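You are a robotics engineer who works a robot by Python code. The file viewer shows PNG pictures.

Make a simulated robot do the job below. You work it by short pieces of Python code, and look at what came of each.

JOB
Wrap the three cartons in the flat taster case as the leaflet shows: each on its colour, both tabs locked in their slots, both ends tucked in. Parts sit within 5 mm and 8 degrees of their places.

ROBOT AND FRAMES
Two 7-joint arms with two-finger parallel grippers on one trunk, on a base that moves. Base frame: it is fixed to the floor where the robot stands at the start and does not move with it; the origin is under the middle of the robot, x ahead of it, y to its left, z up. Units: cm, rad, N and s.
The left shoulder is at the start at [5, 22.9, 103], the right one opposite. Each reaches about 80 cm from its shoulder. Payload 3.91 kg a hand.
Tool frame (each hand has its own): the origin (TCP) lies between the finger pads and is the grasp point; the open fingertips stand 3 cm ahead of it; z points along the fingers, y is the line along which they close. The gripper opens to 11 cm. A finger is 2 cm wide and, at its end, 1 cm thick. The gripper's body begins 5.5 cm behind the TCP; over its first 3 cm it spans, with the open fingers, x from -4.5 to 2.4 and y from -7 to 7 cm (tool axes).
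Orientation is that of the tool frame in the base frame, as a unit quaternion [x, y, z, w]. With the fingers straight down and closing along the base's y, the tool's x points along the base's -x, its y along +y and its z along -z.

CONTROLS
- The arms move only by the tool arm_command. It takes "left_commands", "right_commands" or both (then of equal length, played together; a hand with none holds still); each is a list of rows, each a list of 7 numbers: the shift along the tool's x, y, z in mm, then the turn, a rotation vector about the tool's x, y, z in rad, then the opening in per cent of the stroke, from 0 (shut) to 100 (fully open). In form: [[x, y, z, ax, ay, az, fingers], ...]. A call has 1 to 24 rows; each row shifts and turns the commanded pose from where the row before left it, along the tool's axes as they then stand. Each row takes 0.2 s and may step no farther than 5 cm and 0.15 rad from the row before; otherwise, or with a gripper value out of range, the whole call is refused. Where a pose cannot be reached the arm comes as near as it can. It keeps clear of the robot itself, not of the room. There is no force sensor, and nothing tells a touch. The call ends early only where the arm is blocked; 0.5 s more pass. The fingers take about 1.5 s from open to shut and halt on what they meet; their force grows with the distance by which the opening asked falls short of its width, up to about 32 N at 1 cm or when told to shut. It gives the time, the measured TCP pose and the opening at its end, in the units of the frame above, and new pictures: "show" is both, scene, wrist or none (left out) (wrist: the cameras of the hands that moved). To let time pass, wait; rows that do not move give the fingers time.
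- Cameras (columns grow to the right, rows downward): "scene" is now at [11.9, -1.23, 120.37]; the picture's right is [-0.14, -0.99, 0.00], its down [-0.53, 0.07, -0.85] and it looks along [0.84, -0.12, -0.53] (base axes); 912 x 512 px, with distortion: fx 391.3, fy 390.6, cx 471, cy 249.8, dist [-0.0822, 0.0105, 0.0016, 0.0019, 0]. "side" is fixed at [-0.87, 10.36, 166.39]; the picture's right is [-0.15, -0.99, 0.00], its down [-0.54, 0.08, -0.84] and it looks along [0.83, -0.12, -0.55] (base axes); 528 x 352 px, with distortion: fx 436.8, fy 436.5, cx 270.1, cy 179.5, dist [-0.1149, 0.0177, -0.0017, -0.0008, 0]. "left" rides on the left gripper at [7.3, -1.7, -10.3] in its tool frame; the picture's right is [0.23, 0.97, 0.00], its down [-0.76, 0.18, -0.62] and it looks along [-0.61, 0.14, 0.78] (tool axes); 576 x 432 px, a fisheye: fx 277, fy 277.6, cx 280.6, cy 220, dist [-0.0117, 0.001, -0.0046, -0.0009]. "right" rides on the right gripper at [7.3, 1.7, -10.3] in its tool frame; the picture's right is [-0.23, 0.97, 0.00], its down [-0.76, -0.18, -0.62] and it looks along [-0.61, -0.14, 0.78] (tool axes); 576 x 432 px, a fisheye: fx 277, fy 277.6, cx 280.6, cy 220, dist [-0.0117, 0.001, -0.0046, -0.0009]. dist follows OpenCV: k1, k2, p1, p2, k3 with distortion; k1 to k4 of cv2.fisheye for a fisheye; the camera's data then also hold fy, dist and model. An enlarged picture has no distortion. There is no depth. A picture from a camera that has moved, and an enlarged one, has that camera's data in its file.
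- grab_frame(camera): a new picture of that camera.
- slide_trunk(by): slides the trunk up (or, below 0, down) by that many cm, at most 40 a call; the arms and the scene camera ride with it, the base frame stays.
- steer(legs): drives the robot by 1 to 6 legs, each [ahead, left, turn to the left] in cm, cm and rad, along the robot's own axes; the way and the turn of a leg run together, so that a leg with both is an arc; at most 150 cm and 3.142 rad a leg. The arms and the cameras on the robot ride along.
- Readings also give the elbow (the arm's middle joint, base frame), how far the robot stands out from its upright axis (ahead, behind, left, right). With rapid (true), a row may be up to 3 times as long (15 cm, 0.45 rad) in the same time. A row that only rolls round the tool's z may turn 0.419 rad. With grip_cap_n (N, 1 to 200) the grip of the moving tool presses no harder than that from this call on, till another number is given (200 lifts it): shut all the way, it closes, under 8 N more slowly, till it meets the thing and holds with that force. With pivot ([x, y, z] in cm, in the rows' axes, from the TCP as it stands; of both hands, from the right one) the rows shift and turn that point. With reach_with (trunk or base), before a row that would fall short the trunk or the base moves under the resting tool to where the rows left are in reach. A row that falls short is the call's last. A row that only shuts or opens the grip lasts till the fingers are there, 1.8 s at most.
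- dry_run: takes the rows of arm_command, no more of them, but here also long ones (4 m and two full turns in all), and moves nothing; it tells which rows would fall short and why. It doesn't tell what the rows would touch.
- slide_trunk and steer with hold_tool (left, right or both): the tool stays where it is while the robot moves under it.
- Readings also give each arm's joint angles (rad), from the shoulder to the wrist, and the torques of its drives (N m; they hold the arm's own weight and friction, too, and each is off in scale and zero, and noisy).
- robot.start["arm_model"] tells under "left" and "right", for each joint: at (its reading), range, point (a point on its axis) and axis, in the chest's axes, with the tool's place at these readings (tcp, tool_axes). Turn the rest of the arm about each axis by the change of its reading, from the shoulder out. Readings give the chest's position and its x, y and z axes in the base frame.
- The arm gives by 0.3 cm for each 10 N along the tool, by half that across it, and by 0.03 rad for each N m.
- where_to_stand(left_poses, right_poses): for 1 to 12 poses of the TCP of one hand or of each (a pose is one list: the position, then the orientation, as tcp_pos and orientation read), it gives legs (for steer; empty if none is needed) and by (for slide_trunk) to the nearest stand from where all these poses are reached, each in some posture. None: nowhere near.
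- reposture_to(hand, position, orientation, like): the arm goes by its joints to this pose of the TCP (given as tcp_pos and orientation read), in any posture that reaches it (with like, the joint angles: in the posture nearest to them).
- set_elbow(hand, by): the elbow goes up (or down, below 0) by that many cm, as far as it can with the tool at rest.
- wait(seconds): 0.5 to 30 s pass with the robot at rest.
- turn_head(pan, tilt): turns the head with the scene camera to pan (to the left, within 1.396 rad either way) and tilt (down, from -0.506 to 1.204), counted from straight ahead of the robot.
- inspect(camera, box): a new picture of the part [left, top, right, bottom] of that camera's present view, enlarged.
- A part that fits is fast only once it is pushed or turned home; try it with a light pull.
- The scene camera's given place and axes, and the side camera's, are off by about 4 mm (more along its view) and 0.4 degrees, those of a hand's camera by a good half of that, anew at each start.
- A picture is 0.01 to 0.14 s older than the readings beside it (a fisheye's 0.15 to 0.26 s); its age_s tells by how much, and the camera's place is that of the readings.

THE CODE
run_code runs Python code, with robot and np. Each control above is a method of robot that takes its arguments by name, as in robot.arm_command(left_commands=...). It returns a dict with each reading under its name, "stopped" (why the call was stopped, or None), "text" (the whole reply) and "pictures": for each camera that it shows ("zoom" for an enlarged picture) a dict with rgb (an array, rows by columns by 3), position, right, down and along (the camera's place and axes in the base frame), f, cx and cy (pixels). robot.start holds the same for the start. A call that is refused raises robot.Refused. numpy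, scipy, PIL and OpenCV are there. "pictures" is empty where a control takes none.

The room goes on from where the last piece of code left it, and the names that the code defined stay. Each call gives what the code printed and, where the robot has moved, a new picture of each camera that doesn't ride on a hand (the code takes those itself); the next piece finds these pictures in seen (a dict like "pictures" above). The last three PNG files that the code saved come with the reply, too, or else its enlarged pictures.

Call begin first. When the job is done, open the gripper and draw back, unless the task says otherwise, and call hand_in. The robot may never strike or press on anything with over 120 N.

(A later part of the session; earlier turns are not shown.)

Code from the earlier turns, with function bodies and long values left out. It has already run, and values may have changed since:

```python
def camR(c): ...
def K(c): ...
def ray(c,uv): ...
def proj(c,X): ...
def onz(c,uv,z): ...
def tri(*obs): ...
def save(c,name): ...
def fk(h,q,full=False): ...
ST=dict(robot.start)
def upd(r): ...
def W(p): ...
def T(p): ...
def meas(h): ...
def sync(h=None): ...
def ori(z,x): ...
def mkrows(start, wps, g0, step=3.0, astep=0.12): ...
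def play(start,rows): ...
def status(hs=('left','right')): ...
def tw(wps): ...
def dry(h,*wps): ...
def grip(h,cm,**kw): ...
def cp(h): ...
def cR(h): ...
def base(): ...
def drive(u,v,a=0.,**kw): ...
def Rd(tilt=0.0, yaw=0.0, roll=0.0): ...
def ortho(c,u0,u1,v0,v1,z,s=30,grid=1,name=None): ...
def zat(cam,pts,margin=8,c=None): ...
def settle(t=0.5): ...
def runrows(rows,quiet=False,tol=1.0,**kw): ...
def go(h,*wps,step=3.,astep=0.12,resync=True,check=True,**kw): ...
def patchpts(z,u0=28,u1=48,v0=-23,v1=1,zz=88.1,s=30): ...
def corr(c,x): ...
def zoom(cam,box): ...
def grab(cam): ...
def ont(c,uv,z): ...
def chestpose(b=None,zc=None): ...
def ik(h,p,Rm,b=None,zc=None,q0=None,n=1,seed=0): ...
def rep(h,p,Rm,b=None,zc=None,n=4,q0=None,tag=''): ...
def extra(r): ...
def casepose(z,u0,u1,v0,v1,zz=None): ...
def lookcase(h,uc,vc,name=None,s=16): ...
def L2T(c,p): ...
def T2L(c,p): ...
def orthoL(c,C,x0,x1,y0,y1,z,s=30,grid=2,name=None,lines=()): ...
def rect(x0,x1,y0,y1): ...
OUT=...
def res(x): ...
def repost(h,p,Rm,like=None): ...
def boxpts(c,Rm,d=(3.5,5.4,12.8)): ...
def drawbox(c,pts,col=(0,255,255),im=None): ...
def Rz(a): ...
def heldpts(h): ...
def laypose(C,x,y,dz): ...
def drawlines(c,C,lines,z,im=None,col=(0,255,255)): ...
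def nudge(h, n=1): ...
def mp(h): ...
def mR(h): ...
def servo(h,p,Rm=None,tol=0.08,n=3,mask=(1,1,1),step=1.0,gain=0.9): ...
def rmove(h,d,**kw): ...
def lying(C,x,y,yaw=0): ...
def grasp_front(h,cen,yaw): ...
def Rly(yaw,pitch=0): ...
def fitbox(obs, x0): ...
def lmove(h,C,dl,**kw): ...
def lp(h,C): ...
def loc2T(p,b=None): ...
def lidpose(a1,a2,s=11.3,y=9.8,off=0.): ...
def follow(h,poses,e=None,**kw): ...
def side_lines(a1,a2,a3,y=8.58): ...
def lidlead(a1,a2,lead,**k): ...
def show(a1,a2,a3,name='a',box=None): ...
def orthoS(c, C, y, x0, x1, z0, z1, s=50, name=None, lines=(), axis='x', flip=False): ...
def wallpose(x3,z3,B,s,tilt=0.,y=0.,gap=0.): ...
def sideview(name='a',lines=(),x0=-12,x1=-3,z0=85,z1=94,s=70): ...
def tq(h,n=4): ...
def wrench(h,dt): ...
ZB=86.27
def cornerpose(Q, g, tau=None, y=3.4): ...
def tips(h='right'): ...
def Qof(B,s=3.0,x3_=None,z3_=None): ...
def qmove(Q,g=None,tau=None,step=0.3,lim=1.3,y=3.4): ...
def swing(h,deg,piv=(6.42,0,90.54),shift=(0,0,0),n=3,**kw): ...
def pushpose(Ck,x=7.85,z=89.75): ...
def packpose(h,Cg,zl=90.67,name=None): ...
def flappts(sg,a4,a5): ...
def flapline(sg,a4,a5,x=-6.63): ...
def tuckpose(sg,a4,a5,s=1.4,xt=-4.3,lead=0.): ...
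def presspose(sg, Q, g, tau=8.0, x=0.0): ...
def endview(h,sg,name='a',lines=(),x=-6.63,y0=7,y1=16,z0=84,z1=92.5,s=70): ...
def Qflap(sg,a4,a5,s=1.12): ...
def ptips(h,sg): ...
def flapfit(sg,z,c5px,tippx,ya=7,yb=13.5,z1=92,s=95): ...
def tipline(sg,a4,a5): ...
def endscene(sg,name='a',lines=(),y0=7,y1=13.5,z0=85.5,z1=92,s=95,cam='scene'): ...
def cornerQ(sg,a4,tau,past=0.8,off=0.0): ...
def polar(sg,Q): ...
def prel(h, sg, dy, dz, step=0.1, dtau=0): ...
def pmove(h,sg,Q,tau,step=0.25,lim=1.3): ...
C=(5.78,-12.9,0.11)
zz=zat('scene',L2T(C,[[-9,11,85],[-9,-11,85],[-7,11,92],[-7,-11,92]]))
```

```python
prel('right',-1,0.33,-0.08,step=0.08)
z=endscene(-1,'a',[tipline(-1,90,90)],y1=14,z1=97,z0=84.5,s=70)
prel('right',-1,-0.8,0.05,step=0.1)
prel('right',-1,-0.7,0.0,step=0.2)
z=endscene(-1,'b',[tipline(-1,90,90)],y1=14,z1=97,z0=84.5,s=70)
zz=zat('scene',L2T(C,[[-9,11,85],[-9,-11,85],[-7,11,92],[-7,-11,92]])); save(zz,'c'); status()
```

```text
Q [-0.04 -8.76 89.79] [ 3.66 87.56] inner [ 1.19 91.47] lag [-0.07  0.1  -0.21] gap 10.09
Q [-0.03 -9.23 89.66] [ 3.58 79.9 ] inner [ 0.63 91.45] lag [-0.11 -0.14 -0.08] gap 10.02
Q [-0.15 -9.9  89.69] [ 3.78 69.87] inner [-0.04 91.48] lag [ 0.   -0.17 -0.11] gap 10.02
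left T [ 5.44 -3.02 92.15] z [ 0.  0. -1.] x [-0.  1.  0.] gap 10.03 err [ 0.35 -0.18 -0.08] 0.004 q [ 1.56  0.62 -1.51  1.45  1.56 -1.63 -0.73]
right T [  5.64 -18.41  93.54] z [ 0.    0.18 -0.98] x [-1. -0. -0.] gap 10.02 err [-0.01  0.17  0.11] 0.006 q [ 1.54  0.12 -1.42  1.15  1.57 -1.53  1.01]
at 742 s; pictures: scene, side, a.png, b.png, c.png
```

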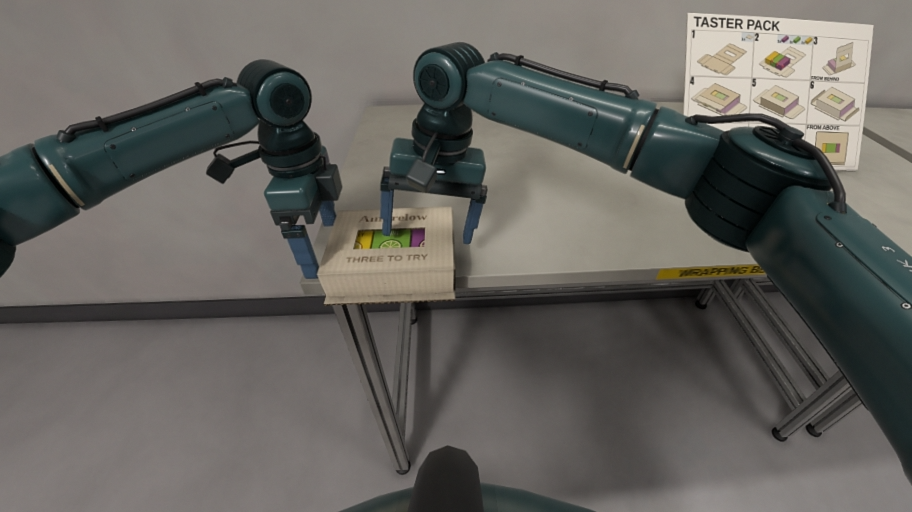

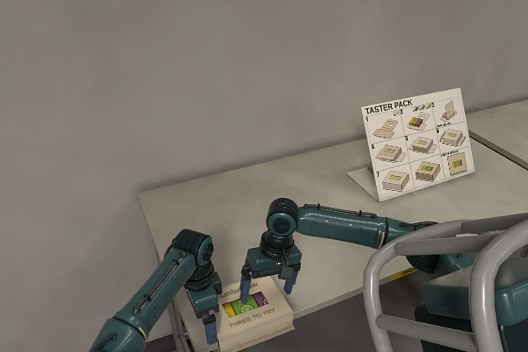

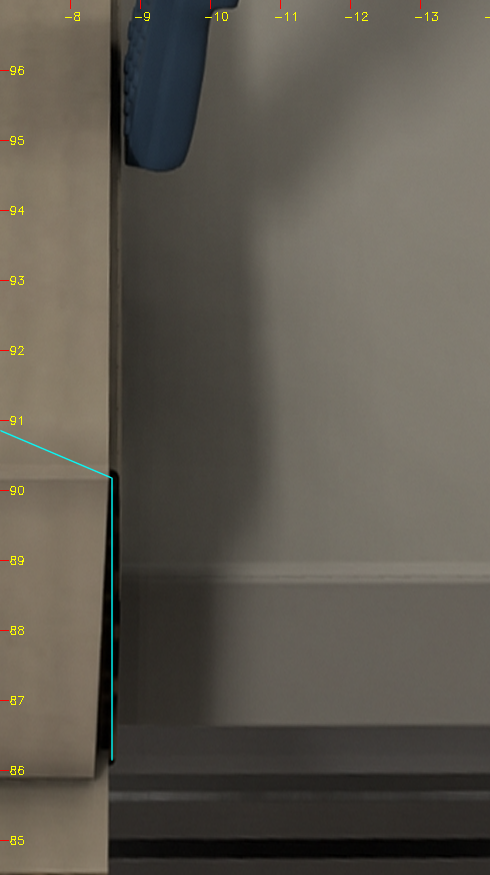

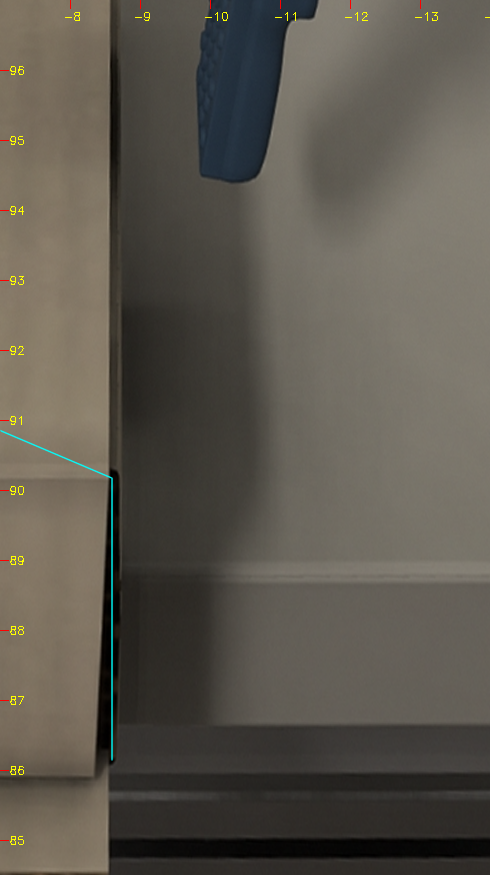

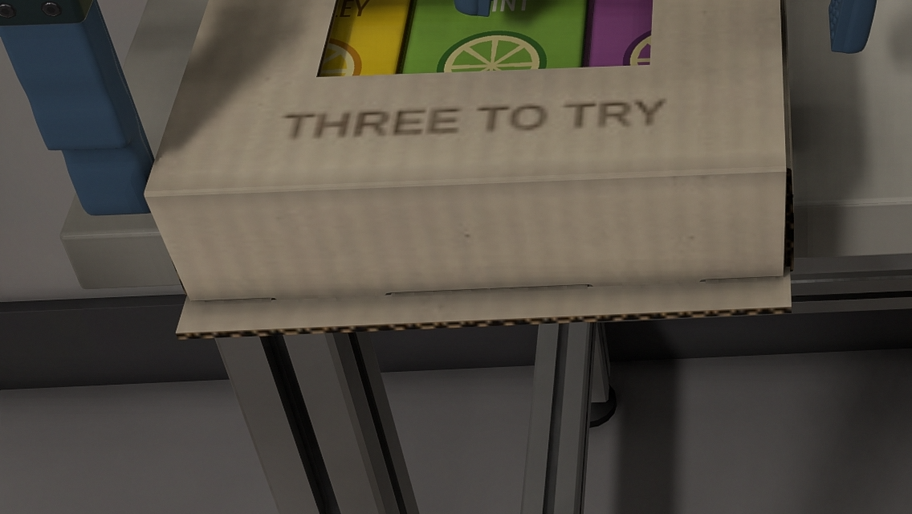

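```python
go('right',(mp('right')+np.array([0,-0.8,0]),mR('right')),(mp('right')+np.array([0,-2,8]),mR('right')),step=1.5,quiet=True)
go('left',(mp('left')+np.array([0,1.0,0]),mR('left')),(mp('left')+np.array([0,1.5,5]),mR('left')),(mp('left')+np.array([-3,12,11]),mR('left')),step=1.5,quiet=True)
go('right',(L2T(C,[0.,-2.5,103]),Rd(0,0,0)),quiet=True); settle(1.0)
Cn,z=packpose('right',C,name='a'); C=tuple(Cn)
zz=zat('scene',L2T(C,[[-9,11,85],[-9,-11,85],[7,11,92],[7,-11,92]])); save(zz,'b')
print({k:v for k,v in ST.items() if 'out' in k or 'ahead' in k or 'reach' in k}); print(robot.wait(seconds=0.5)['text'])
```

```text
window 9.5 4.15 pose [  5.72 -12.91   0.11]
{'stands out': [58.1, 29.5, 52.3, 29.5], "left joints allow a turn about the tool's z of": [1.92, -3.84], 'left hand out of reach, approached as far as the arm can': 'row 10 (row 10: joint 7 at its end (1 is at the shoulder); short by 0.6 cm and 0.07 rad)', "right joints allow a turn about the tool's z of": [2.094, -3.84]}
time_s: 749.8
left_tcp_pos: [55.85, 26.55, 103.28]
left_orientation: [0.598, 0.802, -0.001, 0.0]
left_finger_gap: 10.03
left_joint angles: [1.723, 0.888, -1.393, 1.497, 1.649, -1.871, -0.93]
left_joint torques: [13.57, 0.37, 6.36, 0.16, 0.05, -0.09, -0.04]
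left_elbow: [28.43, 34.36, 113.08]
right_tcp_pos: [65.64, 4.31, 103.19]
right_orientation: [-0.143, 0.99, 0.003, 0.002]
right_finger_gap: 10.02
right_joint angles: [1.759, -0.14, -1.421, 0.798, 1.62, -1.782, 0.951]
right_joint torques: [13.75, 1.28, 4.78, 0.52, -0.05, 0.01, -0.09]
right_elbow: [54.17, -22.83, 115.7]
trunk travel left (down, up): [-31.5, 18.8]
robot x, y, heading: [16.2, -16.79, 0.283]
stands out: [58.1, 29.5, 52.3, 29.5]
chest position: [16.19, -16.64, 109.75]
chest axes: [[0.9607, 0.2775, 0.0], [-0.2775, 0.9607, 0.0], [0.0, 0.0, 1.0]]
head pan, tilt: [-0.051, 0.723]
at 750 s; pictures: scene, side, a.png, b.png
```

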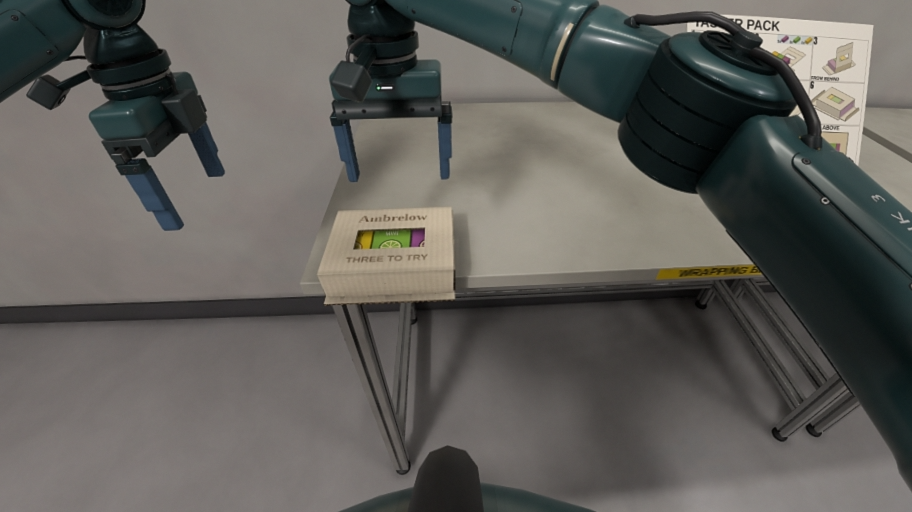

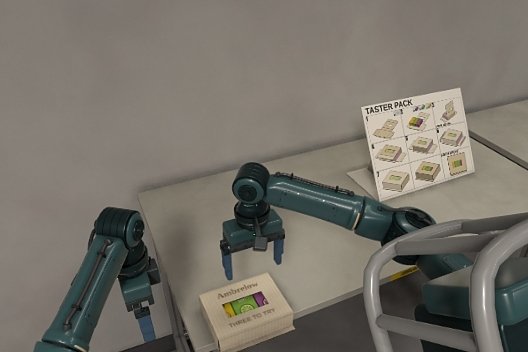

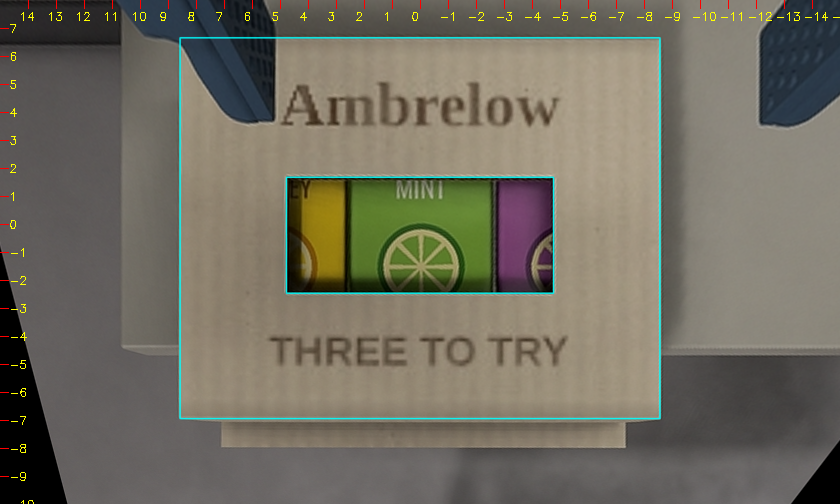

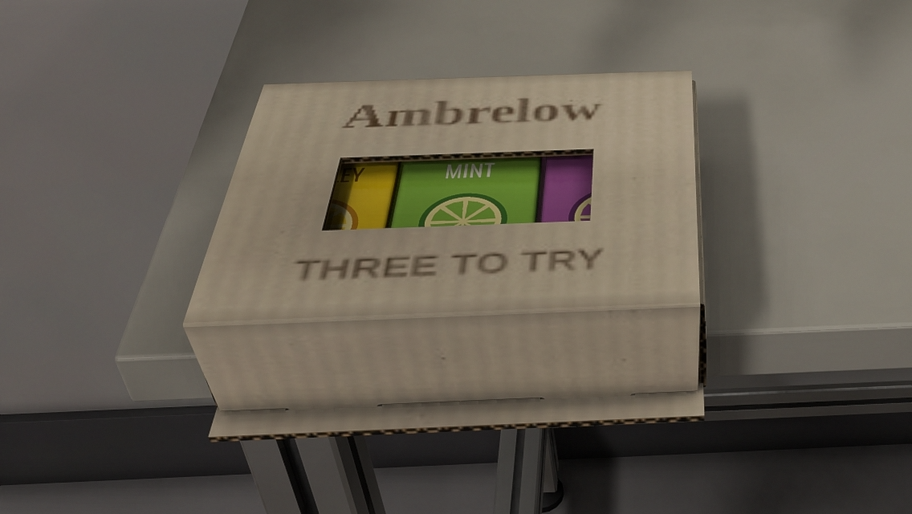

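```python
a=np.radians(45); Rl=ori(np.array([0,-np.sin(a),-np.cos(a)]),[0,1,0])
go('left',(np.array([-4,12,100.]),Rl),(np.array([-4,9,82.3]),Rl),step=2)
settle(1.0); c=grab('left'); print(T(c['position'])); save(c,'a')
zz=zat('left',L2T(C,[[-9.5,8.7,84.5],[-9.5,8.7,91.5],[7.5,8.7,84.5],[7.5,8.7,91.5]])); 
orthoS(zz,C,8.7,-9.5,7.5,84,92,s=55,name='b')
zz=zat('left',L2T(C,[[-9.5,8.7,84.5],[-9.5,8.7,88],[-3,8.7,84.5],[-3,8.7,88],[-7,-8,86]])); save(np.ascontiguousarray(zz['rgb'][::-1,::-1]),'c')
```

```text
left T [-4.19  9.18 82.22] z [-0.   -0.71 -0.71] x [ 0.    0.71 -0.71] gap 10.03 err [-0.19  0.18 -0.08] 0.003 q [ 1.1   1.25 -1.41  1.58  2.24 -1.14 -1.53]
[-5.82 21.39 84.51]
at 754 s; pictures: scene, side, a.png, b.png, c.png
```

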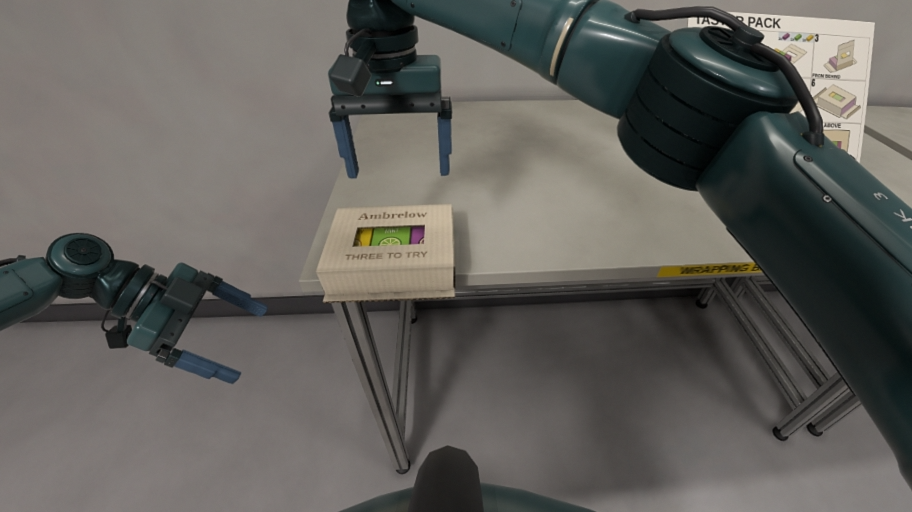

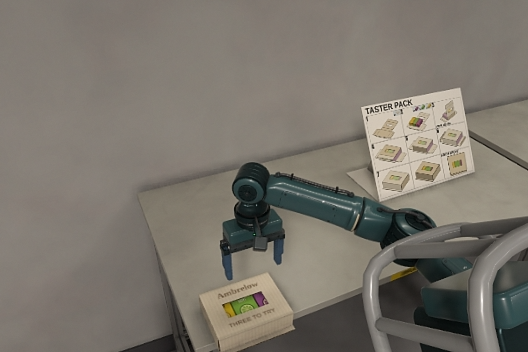

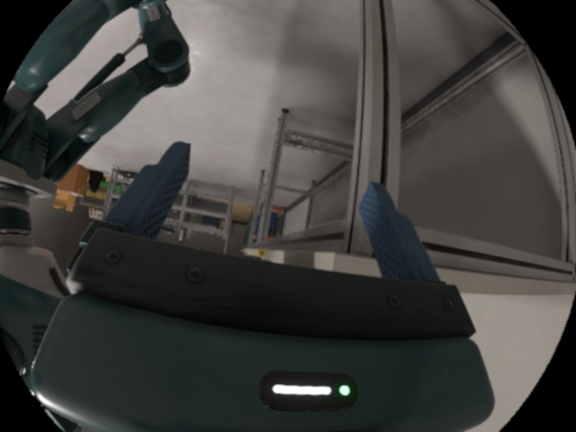

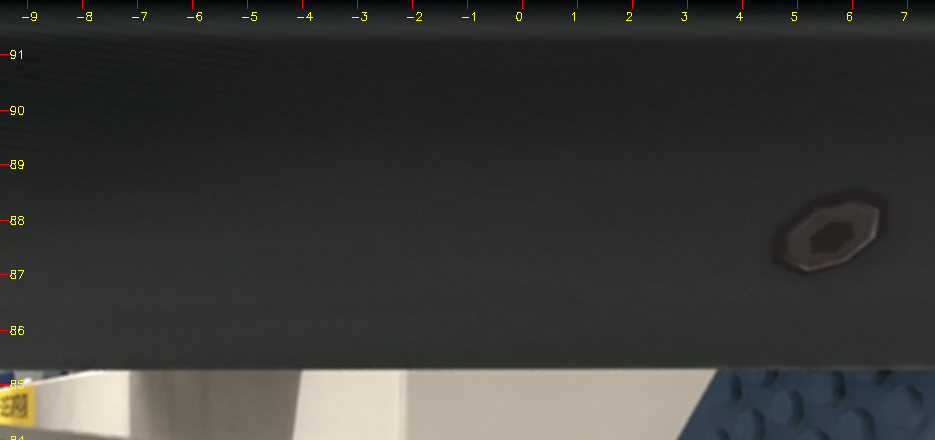

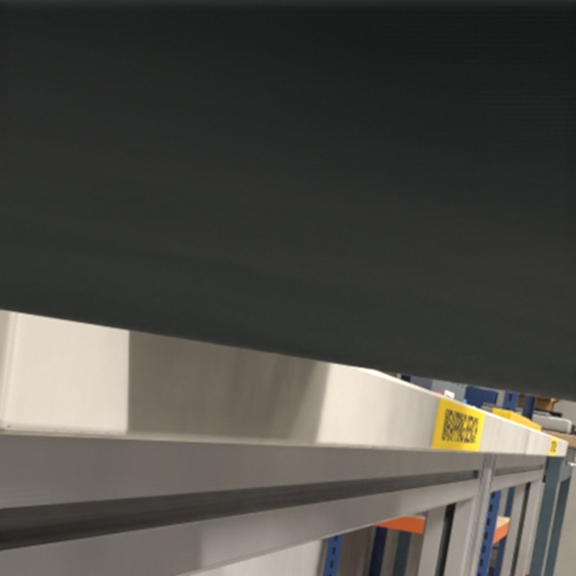

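```python
a=np.radians(66); Rl=ori(np.array([0,-np.sin(a),-np.cos(a)]),[0,1,0])
go('left',(np.array([-3,8,85.8]),Rl),step=2)
settle(1.0); c=grab('left'); print(T(c['position'])); save(c,'a')
zz=zat('left',L2T(C,[[-9.5,8.7,84.5],[-9.5,8.7,91.5],[7.5,8.7,84.5],[7.5,8.7,91.5]])); 
orthoS(zz,C,8.7,-9.5,7.5,84,92,s=55,name='b')
zz=zat('left',L2T(C,[[-9.5,8.7,84.5],[-9.5,8.7,88],[-3,8.7,84.5],[-3,8.7,88],[-7,-8,86]])); save(np.ascontiguousarray(zz['rgb'][::-1,::-1]),'c')
```

```text
left T [-2.89  8.03 85.8 ] z [-0.   -0.91 -0.4 ] x [ 0.    0.4  -0.91] gap 10.03 err [0.11 0.03 0.  ] 0.005 q [ 1.02  1.2  -1.34  1.41  2.64 -1.25 -1.77]
[-4.55 20.16 83.24]
at 757 s; pictures: scene, side, a.png, b.png, c.png
```

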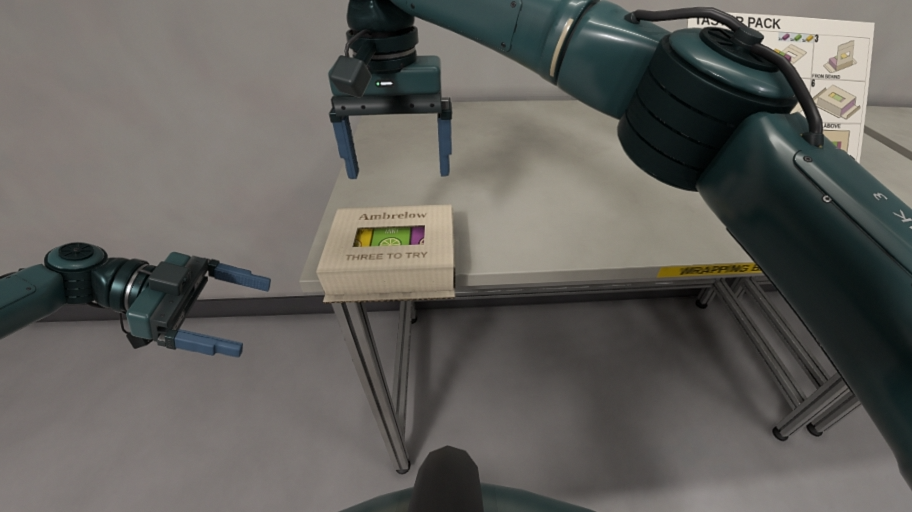

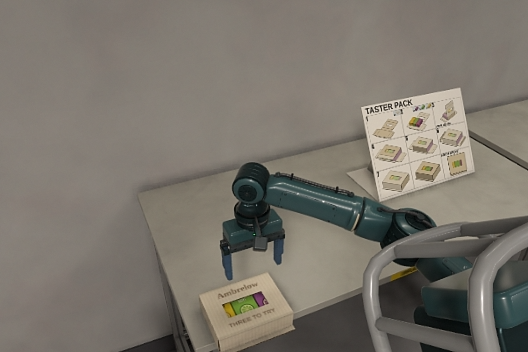

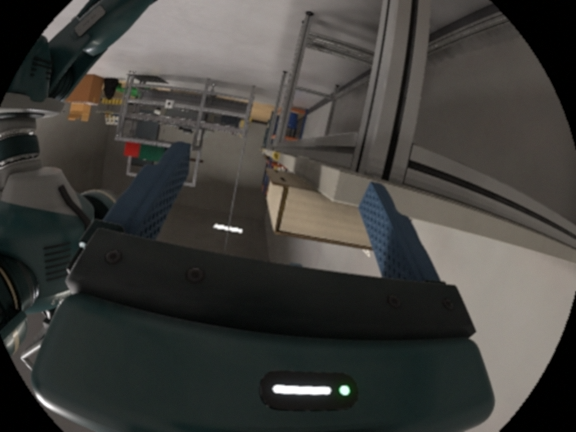

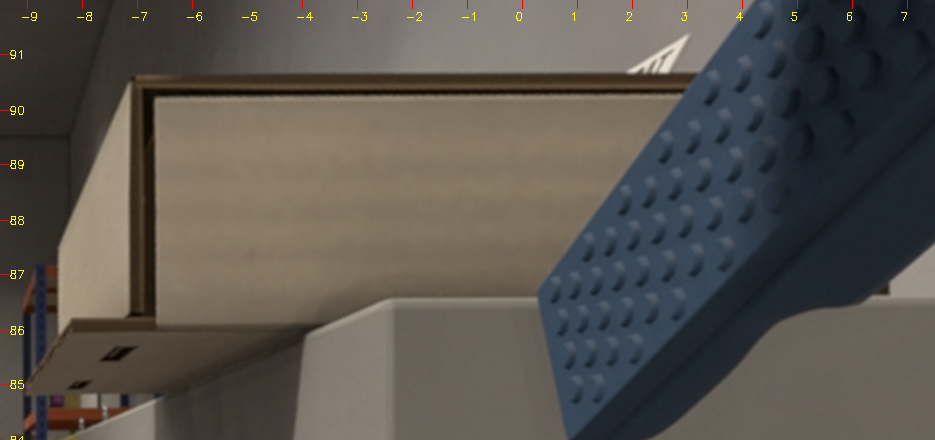

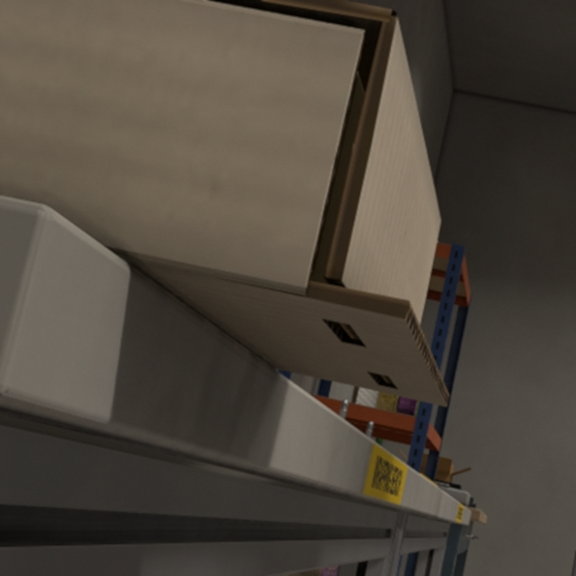

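```python
print(Rd(20,0,0))
go('right',(np.array([-3,-30,104.]),Rd(0,0,0)),(np.array([-8,-45,104.]),Rd(0,0,0)),quiet=True)
go('left',(np.array([-4,12,100.]),ori(np.array([0,-np.sin(a),-np.cos(a)]),[0,1,0])),(np.array([-4,10,102.]),Rd(0,-90,0)),step=2.5,quiet=True)
RP=ori(np.array([np.sin(np.radians(20)),0,-np.cos(np.radians(20))]),[-1,0,0]); print(RP)
go('left',(np.array([-5,2,102.]),Rd(0,0,0)),(L2T(C,[-11.5,0,100.]),RP),quiet=True)
go('left',(L2T(C,[-11.0,0,90.3]),RP),step=2)
settle(0.5); print(tips('left')); save(grab('left'),'a')
```

```text
[[-0.94  0.    0.34]
 [ 0.    1.    0.  ]
 [-0.34  0.   -0.94]]
[[-0.94  0.    0.34]
 [ 0.    1.    0.  ]
 [-0.34  0.   -0.94]]
left T [ -5.23 -13.    90.47] z [ 0.34 -0.   -0.94] x [-0.94  0.01 -0.34] gap 10.03 err [ 0.05 -0.07  0.17] 0.008 q [ 1.52  0.58 -1.57  2.08  1.18 -1.54  1.5 ]
(array([-9.91,  4.95, 87.63]), array([-9.99, -5.08, 87.65]))
at 770 s; pictures: scene, side, a.png
```

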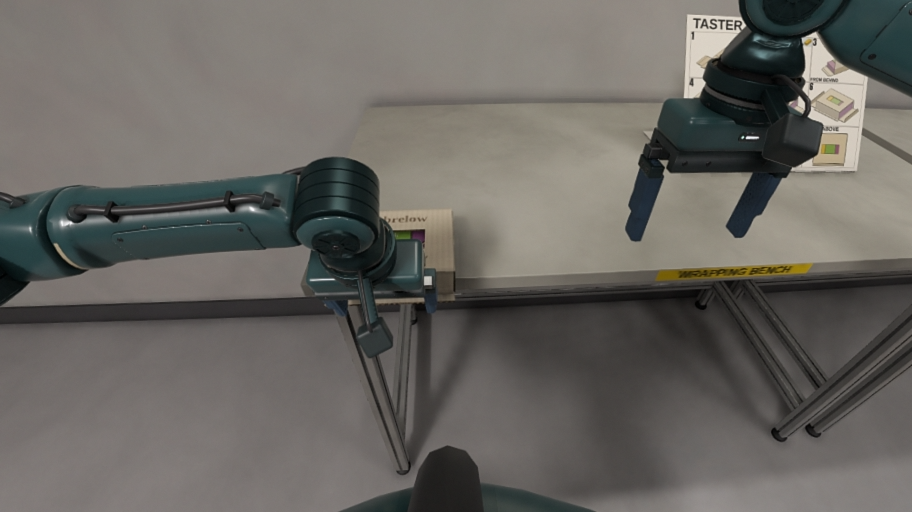

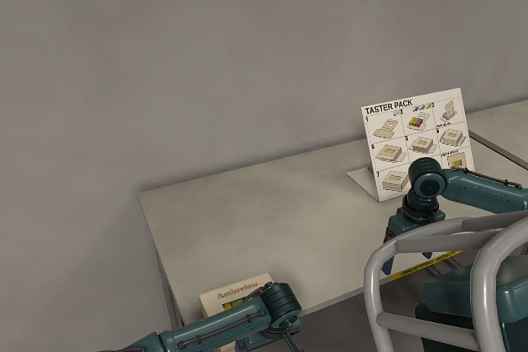

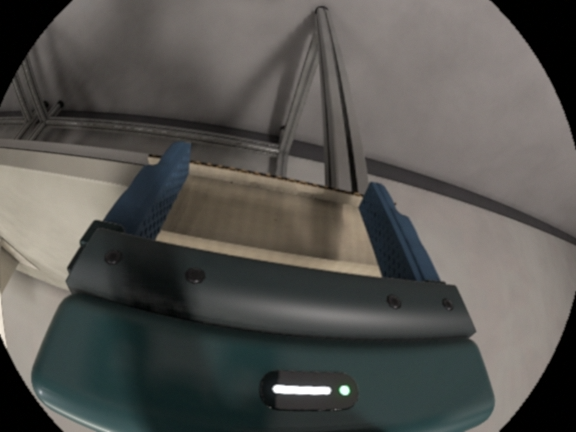

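```python
go('left',(L2T(C,[-9.3,0,90.3]),RP),step=0.5,quiet=True)
go('left',(L2T(C,[-7.5,0,90.3]),RP),step=0.2,resync=False,quiet=True)
go('left',(L2T(C,[-1.0,0,90.3]),RP),step=0.4,resync=False)
settle(0.5); save(grab('left'),'a')
```

```text
left T [  4.75 -13.07  90.42] z [ 0.34 -0.   -0.94] x [-0.94  0.01 -0.34] gap 10.03 err [ 0.04 -0.16  0.12] 0.008 q [ 1.55  0.48 -1.6   1.68  1.23 -1.41  1.22]
at 778 s; pictures: scene, side, a.png
```

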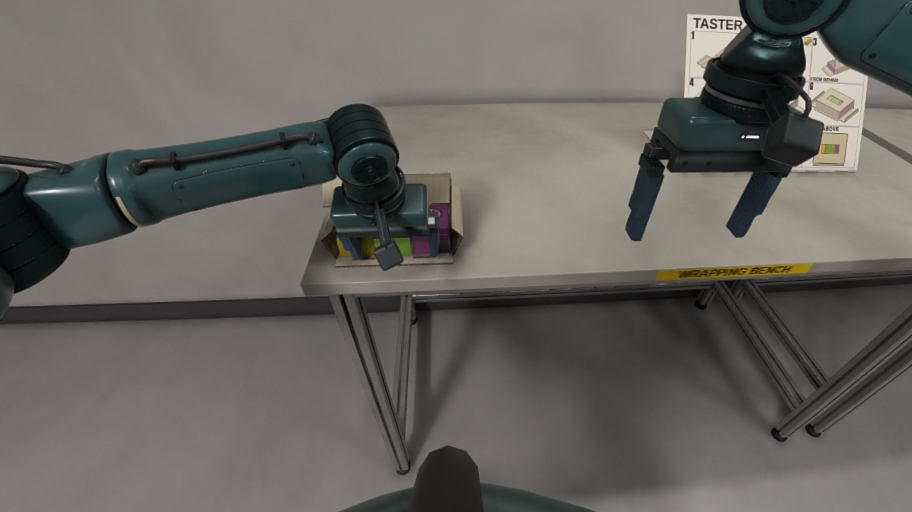

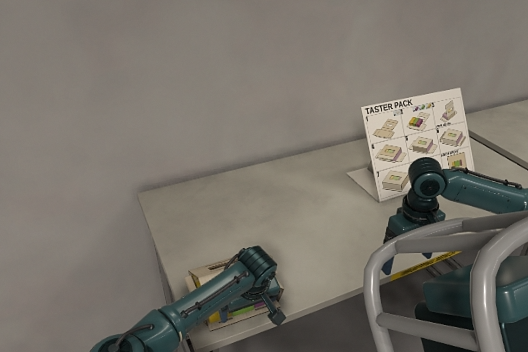

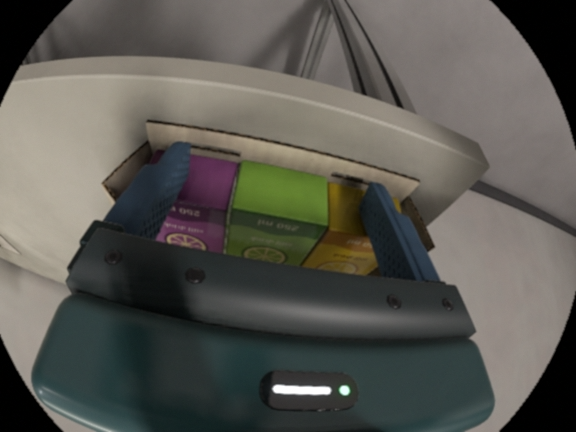

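```python
Cg=(C[0]+7.5,C[1],0)
zz=zat('scene',L2T(Cg,[[-10,14,85],[-10,-14,85],[10,14,100],[10,-14,100]])); save(zz,'a')
zz=zat('side',L2T(Cg,[[-10,14,85],[-10,-14,85],[10,14,100],[10,-14,100]])); save(zz,'b')
a_=np.radians(50); Rr=ori(np.array([0,np.sin(a_),-np.cos(a_)]),[0,1,0])
print(Rr)
```

```text
[[ 0.    1.    0.  ]
 [ 0.64 -0.    0.77]
 [ 0.77  0.   -0.64]]
at 778 s; pictures: a.png, b.png
```

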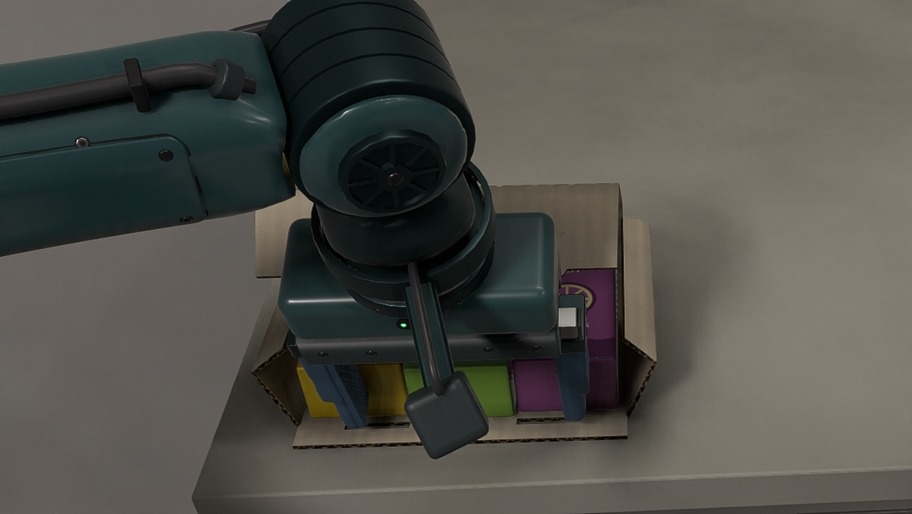

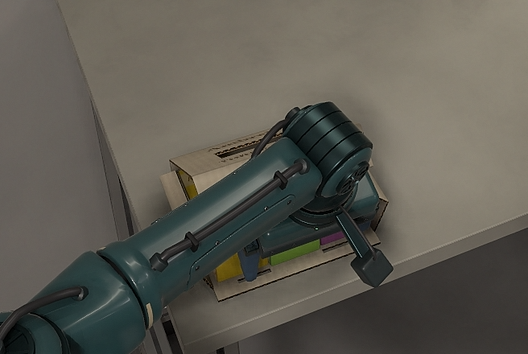

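```python
p=mp('left')
go('left',(p+np.array([-1.5,0,0]),RP),step=0.4,quiet=True)
go('left',(p+np.array([-8,0,1]),RP),step=1.0,quiet=True)
settle(0.5); save(grab('left'),'a')
go('left',(p+np.array([-10,0,12]),RP),(p+np.array([-8,22,14]),Rd(0,0,0)),quiet=True)
settle(0.5)
zz=zat('scene',L2T(Cg,[[-10,14,85],[-10,-14,85],[10,14,100],[10,-14,100]])); save(zz,'b')
zz=zat('side',L2T(Cg,[[-10,14,85],[-10,-14,85],[10,14,100],[10,-14,100]])); save(zz,'c')
```

```text
at 784 s; pictures: scene, side, a.png, b.png, c.png
```

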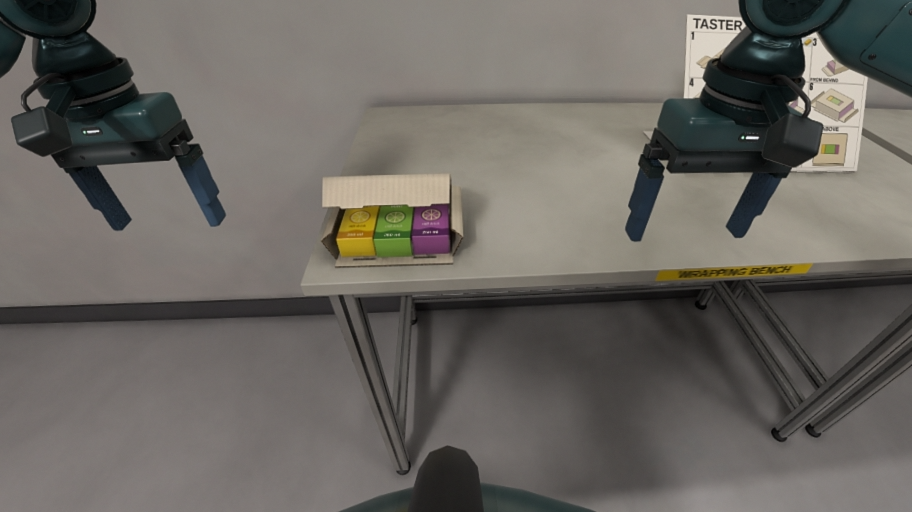

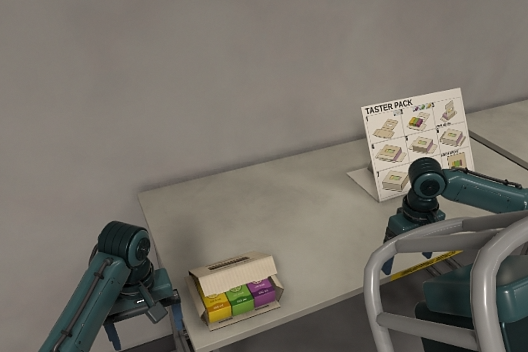

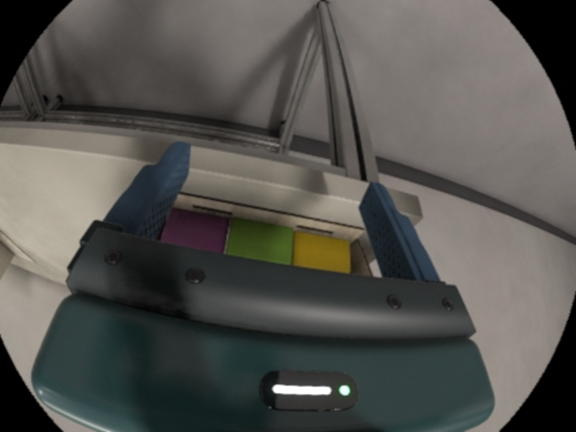

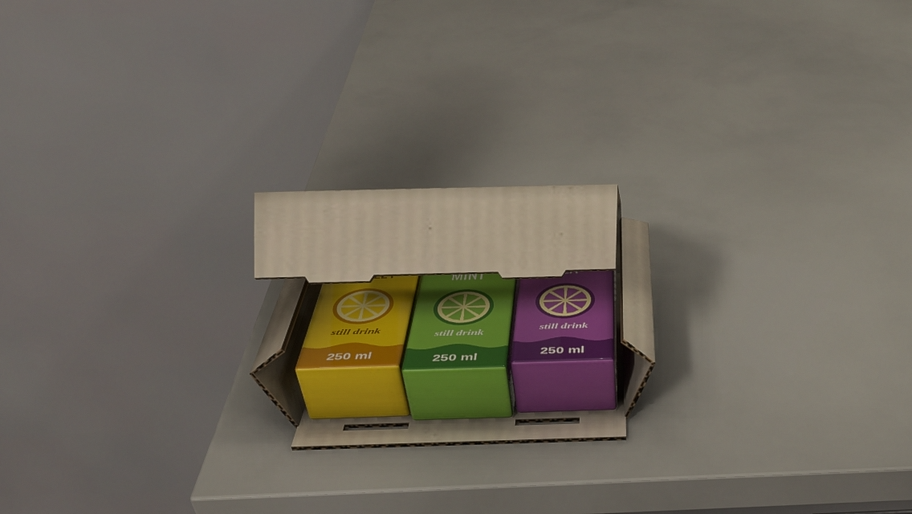

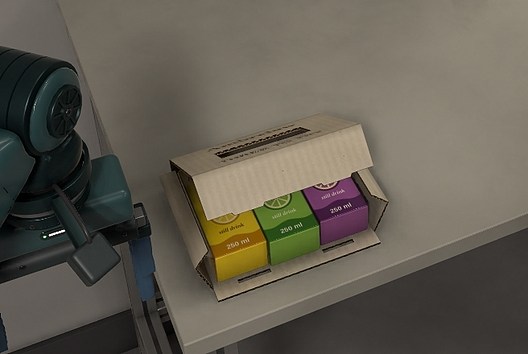

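```python
import linecache
print(cornerpose.__code__.co_filename, swing.__code__.co_filename, wallpose.__code__.co_filename, pushpose.__code__.co_filename, tuckpose.__code__.co_filename, prel.__code__.co_filename)
for k in ('X1','H1','L2','TAU','x3','z3','DIM','OUT'): print(k, globals().get(k))
```

```text
code78 code85 code75 code93 code95 code119
X1 6.55
H1 4.42
L2 13.5
TAU 31.0
x3 -7.1
z3 92.3
DIM (3.6, 5.38, 12.6)
OUT [[(-6.63, 8.58), (-8.14, 8.58), (-8.14, -8.58), (-6.63, -8.58)], [(-7.07, 2.8), (-7.07, 6.13), (-6.62, 6.13), (-6.62, 2.8), (-7.07, 2.8)], [(-7.07, -6.13), (-7.07, -2.8), (-6.62, -2.8), (-6.62, -6.13), (-7.07, -6.13)], [(16.1, -4.75), (16.1, 4.75), (20.2, 4.75), (20.2, -4.75), (16.1, -4.75)], [(6.35, 8.58), (6.35, 12.63), (5.7, 14.4), (-5.85, 14.4), (-6.63, 12.63), (-6.63, 8.58)], [(6.35, -8.58), (6.35, -12.63), (5.7, -14.4), (-5.85, -14.4), (-6.63, -12.63), (-6.63, -8.58)], [(6.5, 8.58), (28.8, 8.58), (28.8, -8.58), (6.5, -8.58)]]
at 784 s; pictures: none, as the robot has not moved
```

```python
drive(-40.5,-10,0); upd(robot.turn_head(pan=-0.05,tilt=0.72)); sync()
go('right',(np.array([0.,-25,103]),Rd(0,0,0),100),(np.array([0.5,-15,99.]),Rd(20,0,0)),quiet=True); settle(1.0)
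Cg=(13.1,-13.0,0.)
zr=zat('right',L2T(Cg,[[-9.5,11,86],[-9.5,-11,86],[-2,11,91],[-2,-11,91]])); save(zr,'c')
orthoL(zr,Cg,-9.5,-3,-11,11,ZB,s=45,name='a',grid=1,lines=OUT[:3])
orthoL(zr,Cg,-9.5,1,-11,11,89.87,s=45,name='b',grid=1,lines=[rect(-6.5,6.1,y-2.69,y+2.69) for y in (5.42,0,-5.48)]); status()
```

```text
base [-40.06 -10.14  -0.01] chest [-40.42 -10.19 109.98]
left T [  4.11  20.18 104.4 ] z [ 0. -0. -1.] x [-1.  0. -0.] gap 10.03 err [0. 0. 0.] 0.0 q [ 1.72  1.02 -1.34  1.74  1.72 -1.91  0.76]
right T [  0.52 -15.27  98.89] z [ 0.34  0.   -0.94] x [-0.94 -0.01 -0.34] gap 11.01 err [ 0.02 -0.27 -0.11] 0.007 q [ 1.79  0.47 -1.56  2.05  1.45 -1.58  1.57]
at 791 s; pictures: scene, side, c.png, a.png, b.png
```

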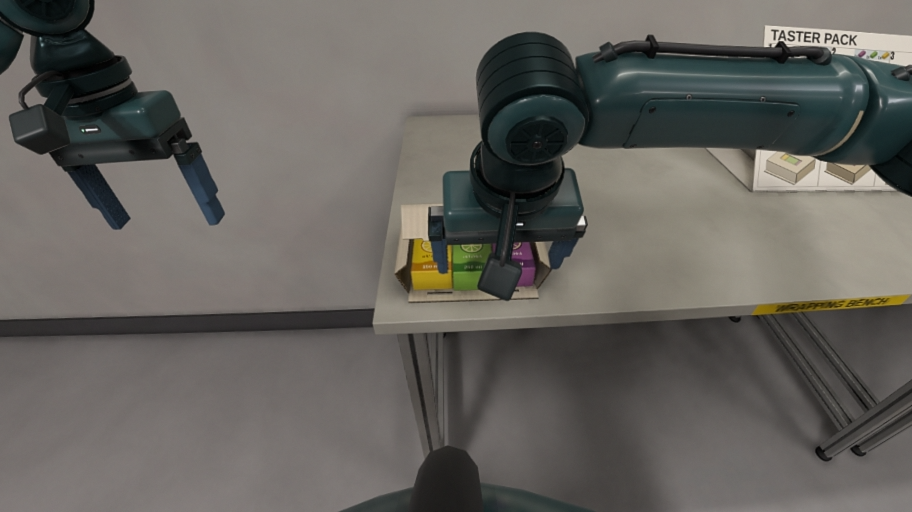

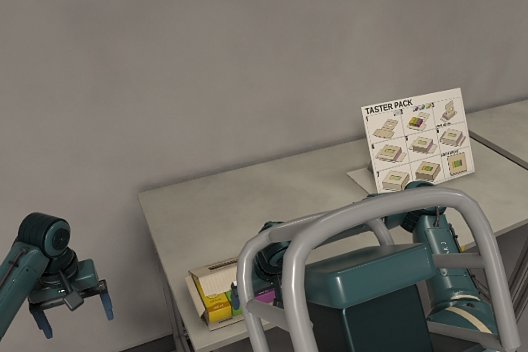

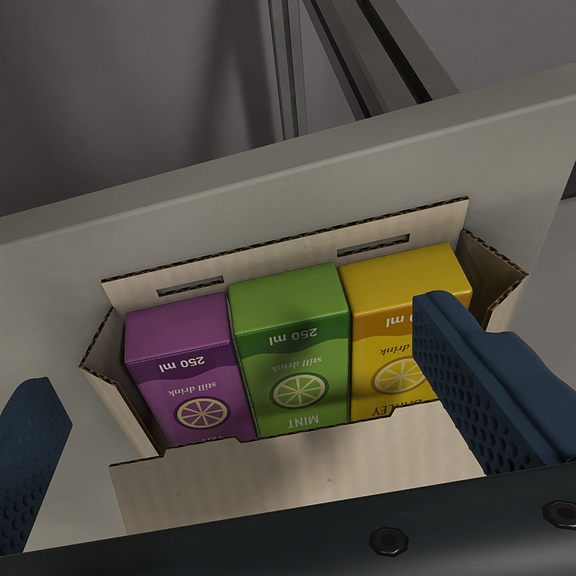

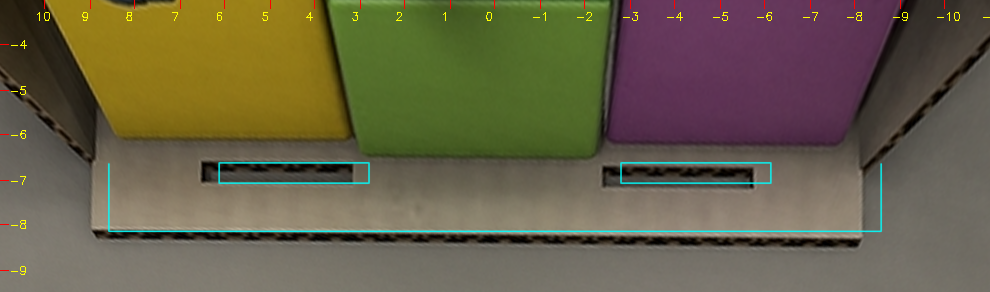

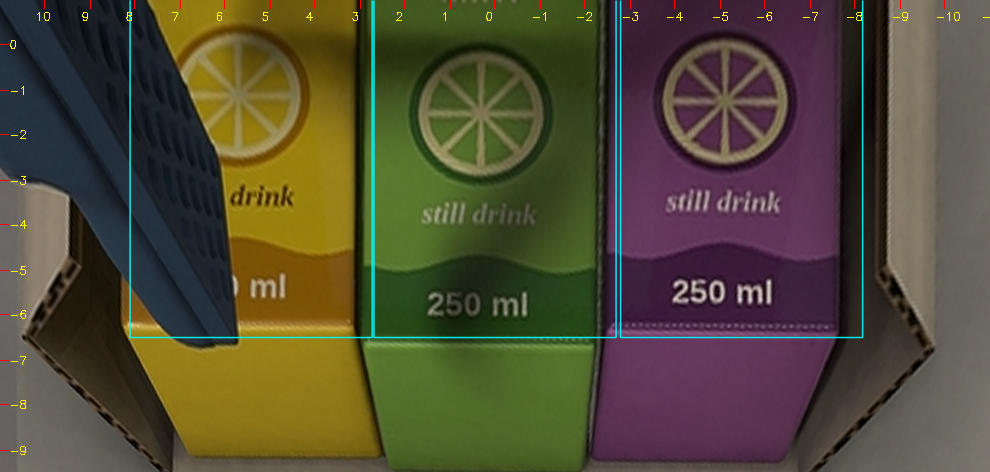

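```python
C=(13.09,-12.65,-0.35)
import re
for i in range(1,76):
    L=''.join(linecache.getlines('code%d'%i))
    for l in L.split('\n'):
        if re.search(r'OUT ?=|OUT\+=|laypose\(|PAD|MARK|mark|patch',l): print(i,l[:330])
print(sorted(f for f in __import__('os').listdir('.') if f.endswith('.png')))
```

```text
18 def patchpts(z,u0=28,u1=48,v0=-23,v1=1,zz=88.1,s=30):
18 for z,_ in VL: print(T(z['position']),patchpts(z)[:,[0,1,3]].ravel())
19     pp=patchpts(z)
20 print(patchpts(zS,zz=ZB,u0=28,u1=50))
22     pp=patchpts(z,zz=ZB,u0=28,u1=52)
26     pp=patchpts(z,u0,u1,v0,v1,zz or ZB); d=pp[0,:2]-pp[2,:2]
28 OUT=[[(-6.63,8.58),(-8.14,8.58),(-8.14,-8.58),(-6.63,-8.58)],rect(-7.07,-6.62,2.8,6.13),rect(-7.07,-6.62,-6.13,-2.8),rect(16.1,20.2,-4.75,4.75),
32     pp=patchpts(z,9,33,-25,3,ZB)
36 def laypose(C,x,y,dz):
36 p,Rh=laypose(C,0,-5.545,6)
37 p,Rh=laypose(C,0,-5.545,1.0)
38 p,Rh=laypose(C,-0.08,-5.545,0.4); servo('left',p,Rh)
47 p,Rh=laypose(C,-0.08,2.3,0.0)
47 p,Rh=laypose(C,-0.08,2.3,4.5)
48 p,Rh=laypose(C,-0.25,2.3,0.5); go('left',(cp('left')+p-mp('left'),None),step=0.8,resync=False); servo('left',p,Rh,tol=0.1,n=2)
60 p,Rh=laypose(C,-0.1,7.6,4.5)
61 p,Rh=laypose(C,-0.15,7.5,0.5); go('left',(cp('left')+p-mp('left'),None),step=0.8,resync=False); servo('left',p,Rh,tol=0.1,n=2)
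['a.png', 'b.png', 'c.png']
at 791 s; pictures: none, as the robot has not moved
```

```python
go('right',(np.array([-3.,-20,104]),Rd(10,0,0)),(np.array([-2.,-36,106]),Rd(0,0,0)),quiet=True)
pL,RL=lidpose(80,70,s=8,y=24)
Rmid=presspose(1,(0,0),0,45)[1]
go('left',(np.array([6.,14,102]),Rmid),(pL,RL),step=2.5); settle(1.0)
c=grab('left'); save(c,'a'); print(T2L(C,T(c['position'])))
zl=zat('left',L2T(C,[[-10,8.6,85],[10,8.6,85],[-10,8.6,100],[10,8.6,100]]),margin=4); orthoS(zl,C,8.58,-10,10,85,101,s=45,name='b',lines=[side_lines(80,70,70)],flip=True)
```

```text
left T [13.57 11.42 94.41] z [-0. -1.  0.] x [-0.87  0.    0.5 ] gap 10.03 err [-0.06  0.07 -0.08] 0.003 q [ 0.92  0.78 -0.89  1.08  2.68 -1.42  0.46]
[-5.03 34.32 99.25]
at 798 s; pictures: scene, side, a.png, b.png
```

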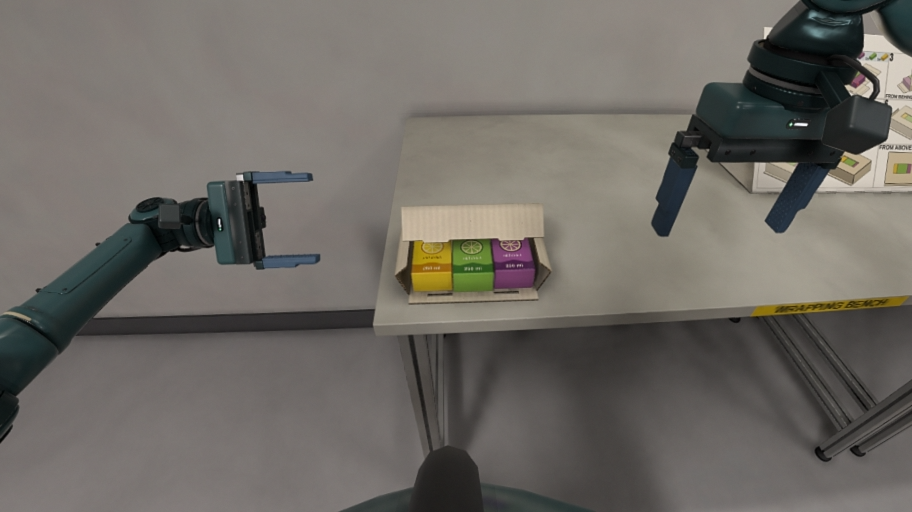

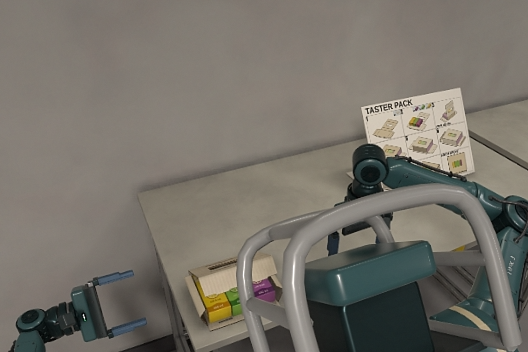

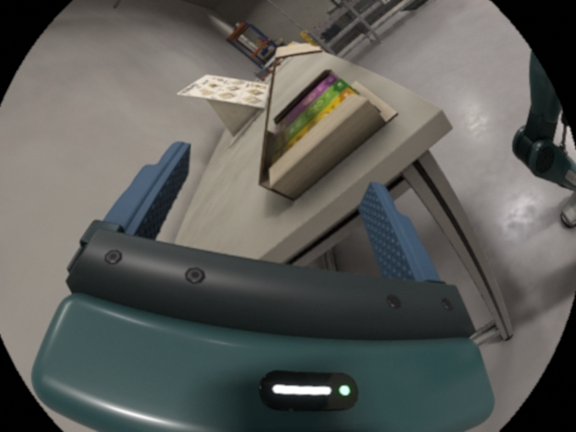

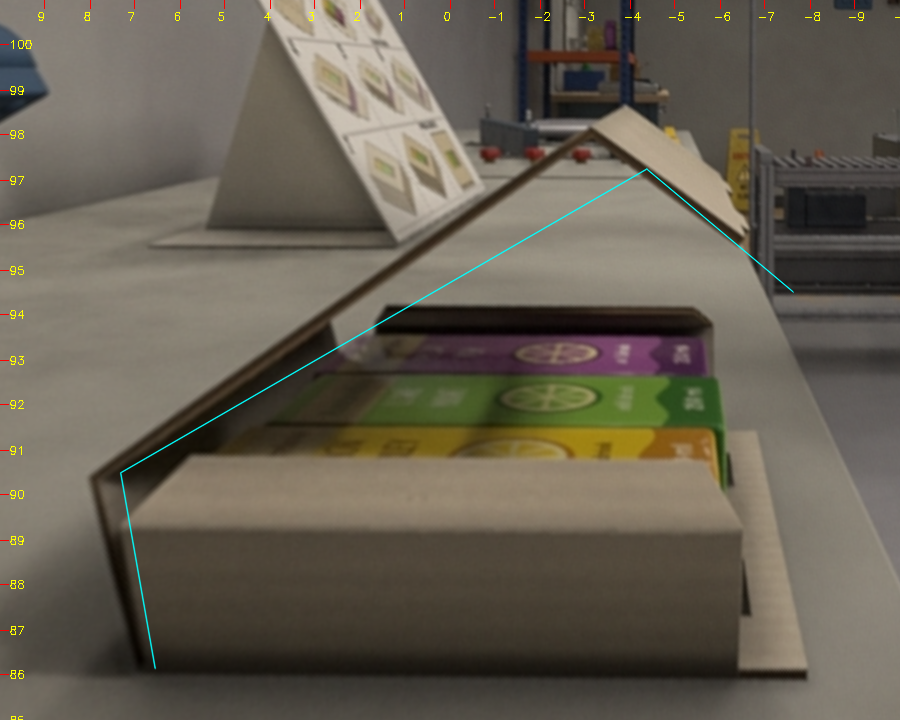

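```python
go('left',(*lidpose(76,69,y=16),100*2.6/11),step=2); servo('left',*lidpose(76,69,y=13.0),tol=0.12,n=2); settle(0.7)
zl=zat('left',L2T(C,[[-9,8.6,85],[4,8.6,85],[-9,8.6,100],[4,8.6,100]]),margin=4); orthoS(zl,C,8.58,-10,6,85,101,s=45,name='b',lines=[side_lines(76,69,72),[[-8.14,0,86.14],[6,0,86.14]]],flip=True); save(grab('left'),'a'); print(tips('left'))
```

```text
left T [11.63  3.25 96.72] z [-0.01 -1.   -0.  ] x [-0.82  0.01  0.58] gap 2.54 err [ 0.08 -0.11 -0.19] 0.004 q [ 0.81  0.71 -0.73  1.38  2.49 -1.19  0.76]
left servo err [-0.06  0.01 -0.1 ]
(array([-2.42, 10.  , 95.77]), array([-0.96, 10.01, 97.85]))
at 802 s; pictures: scene, side, b.png, a.png
```

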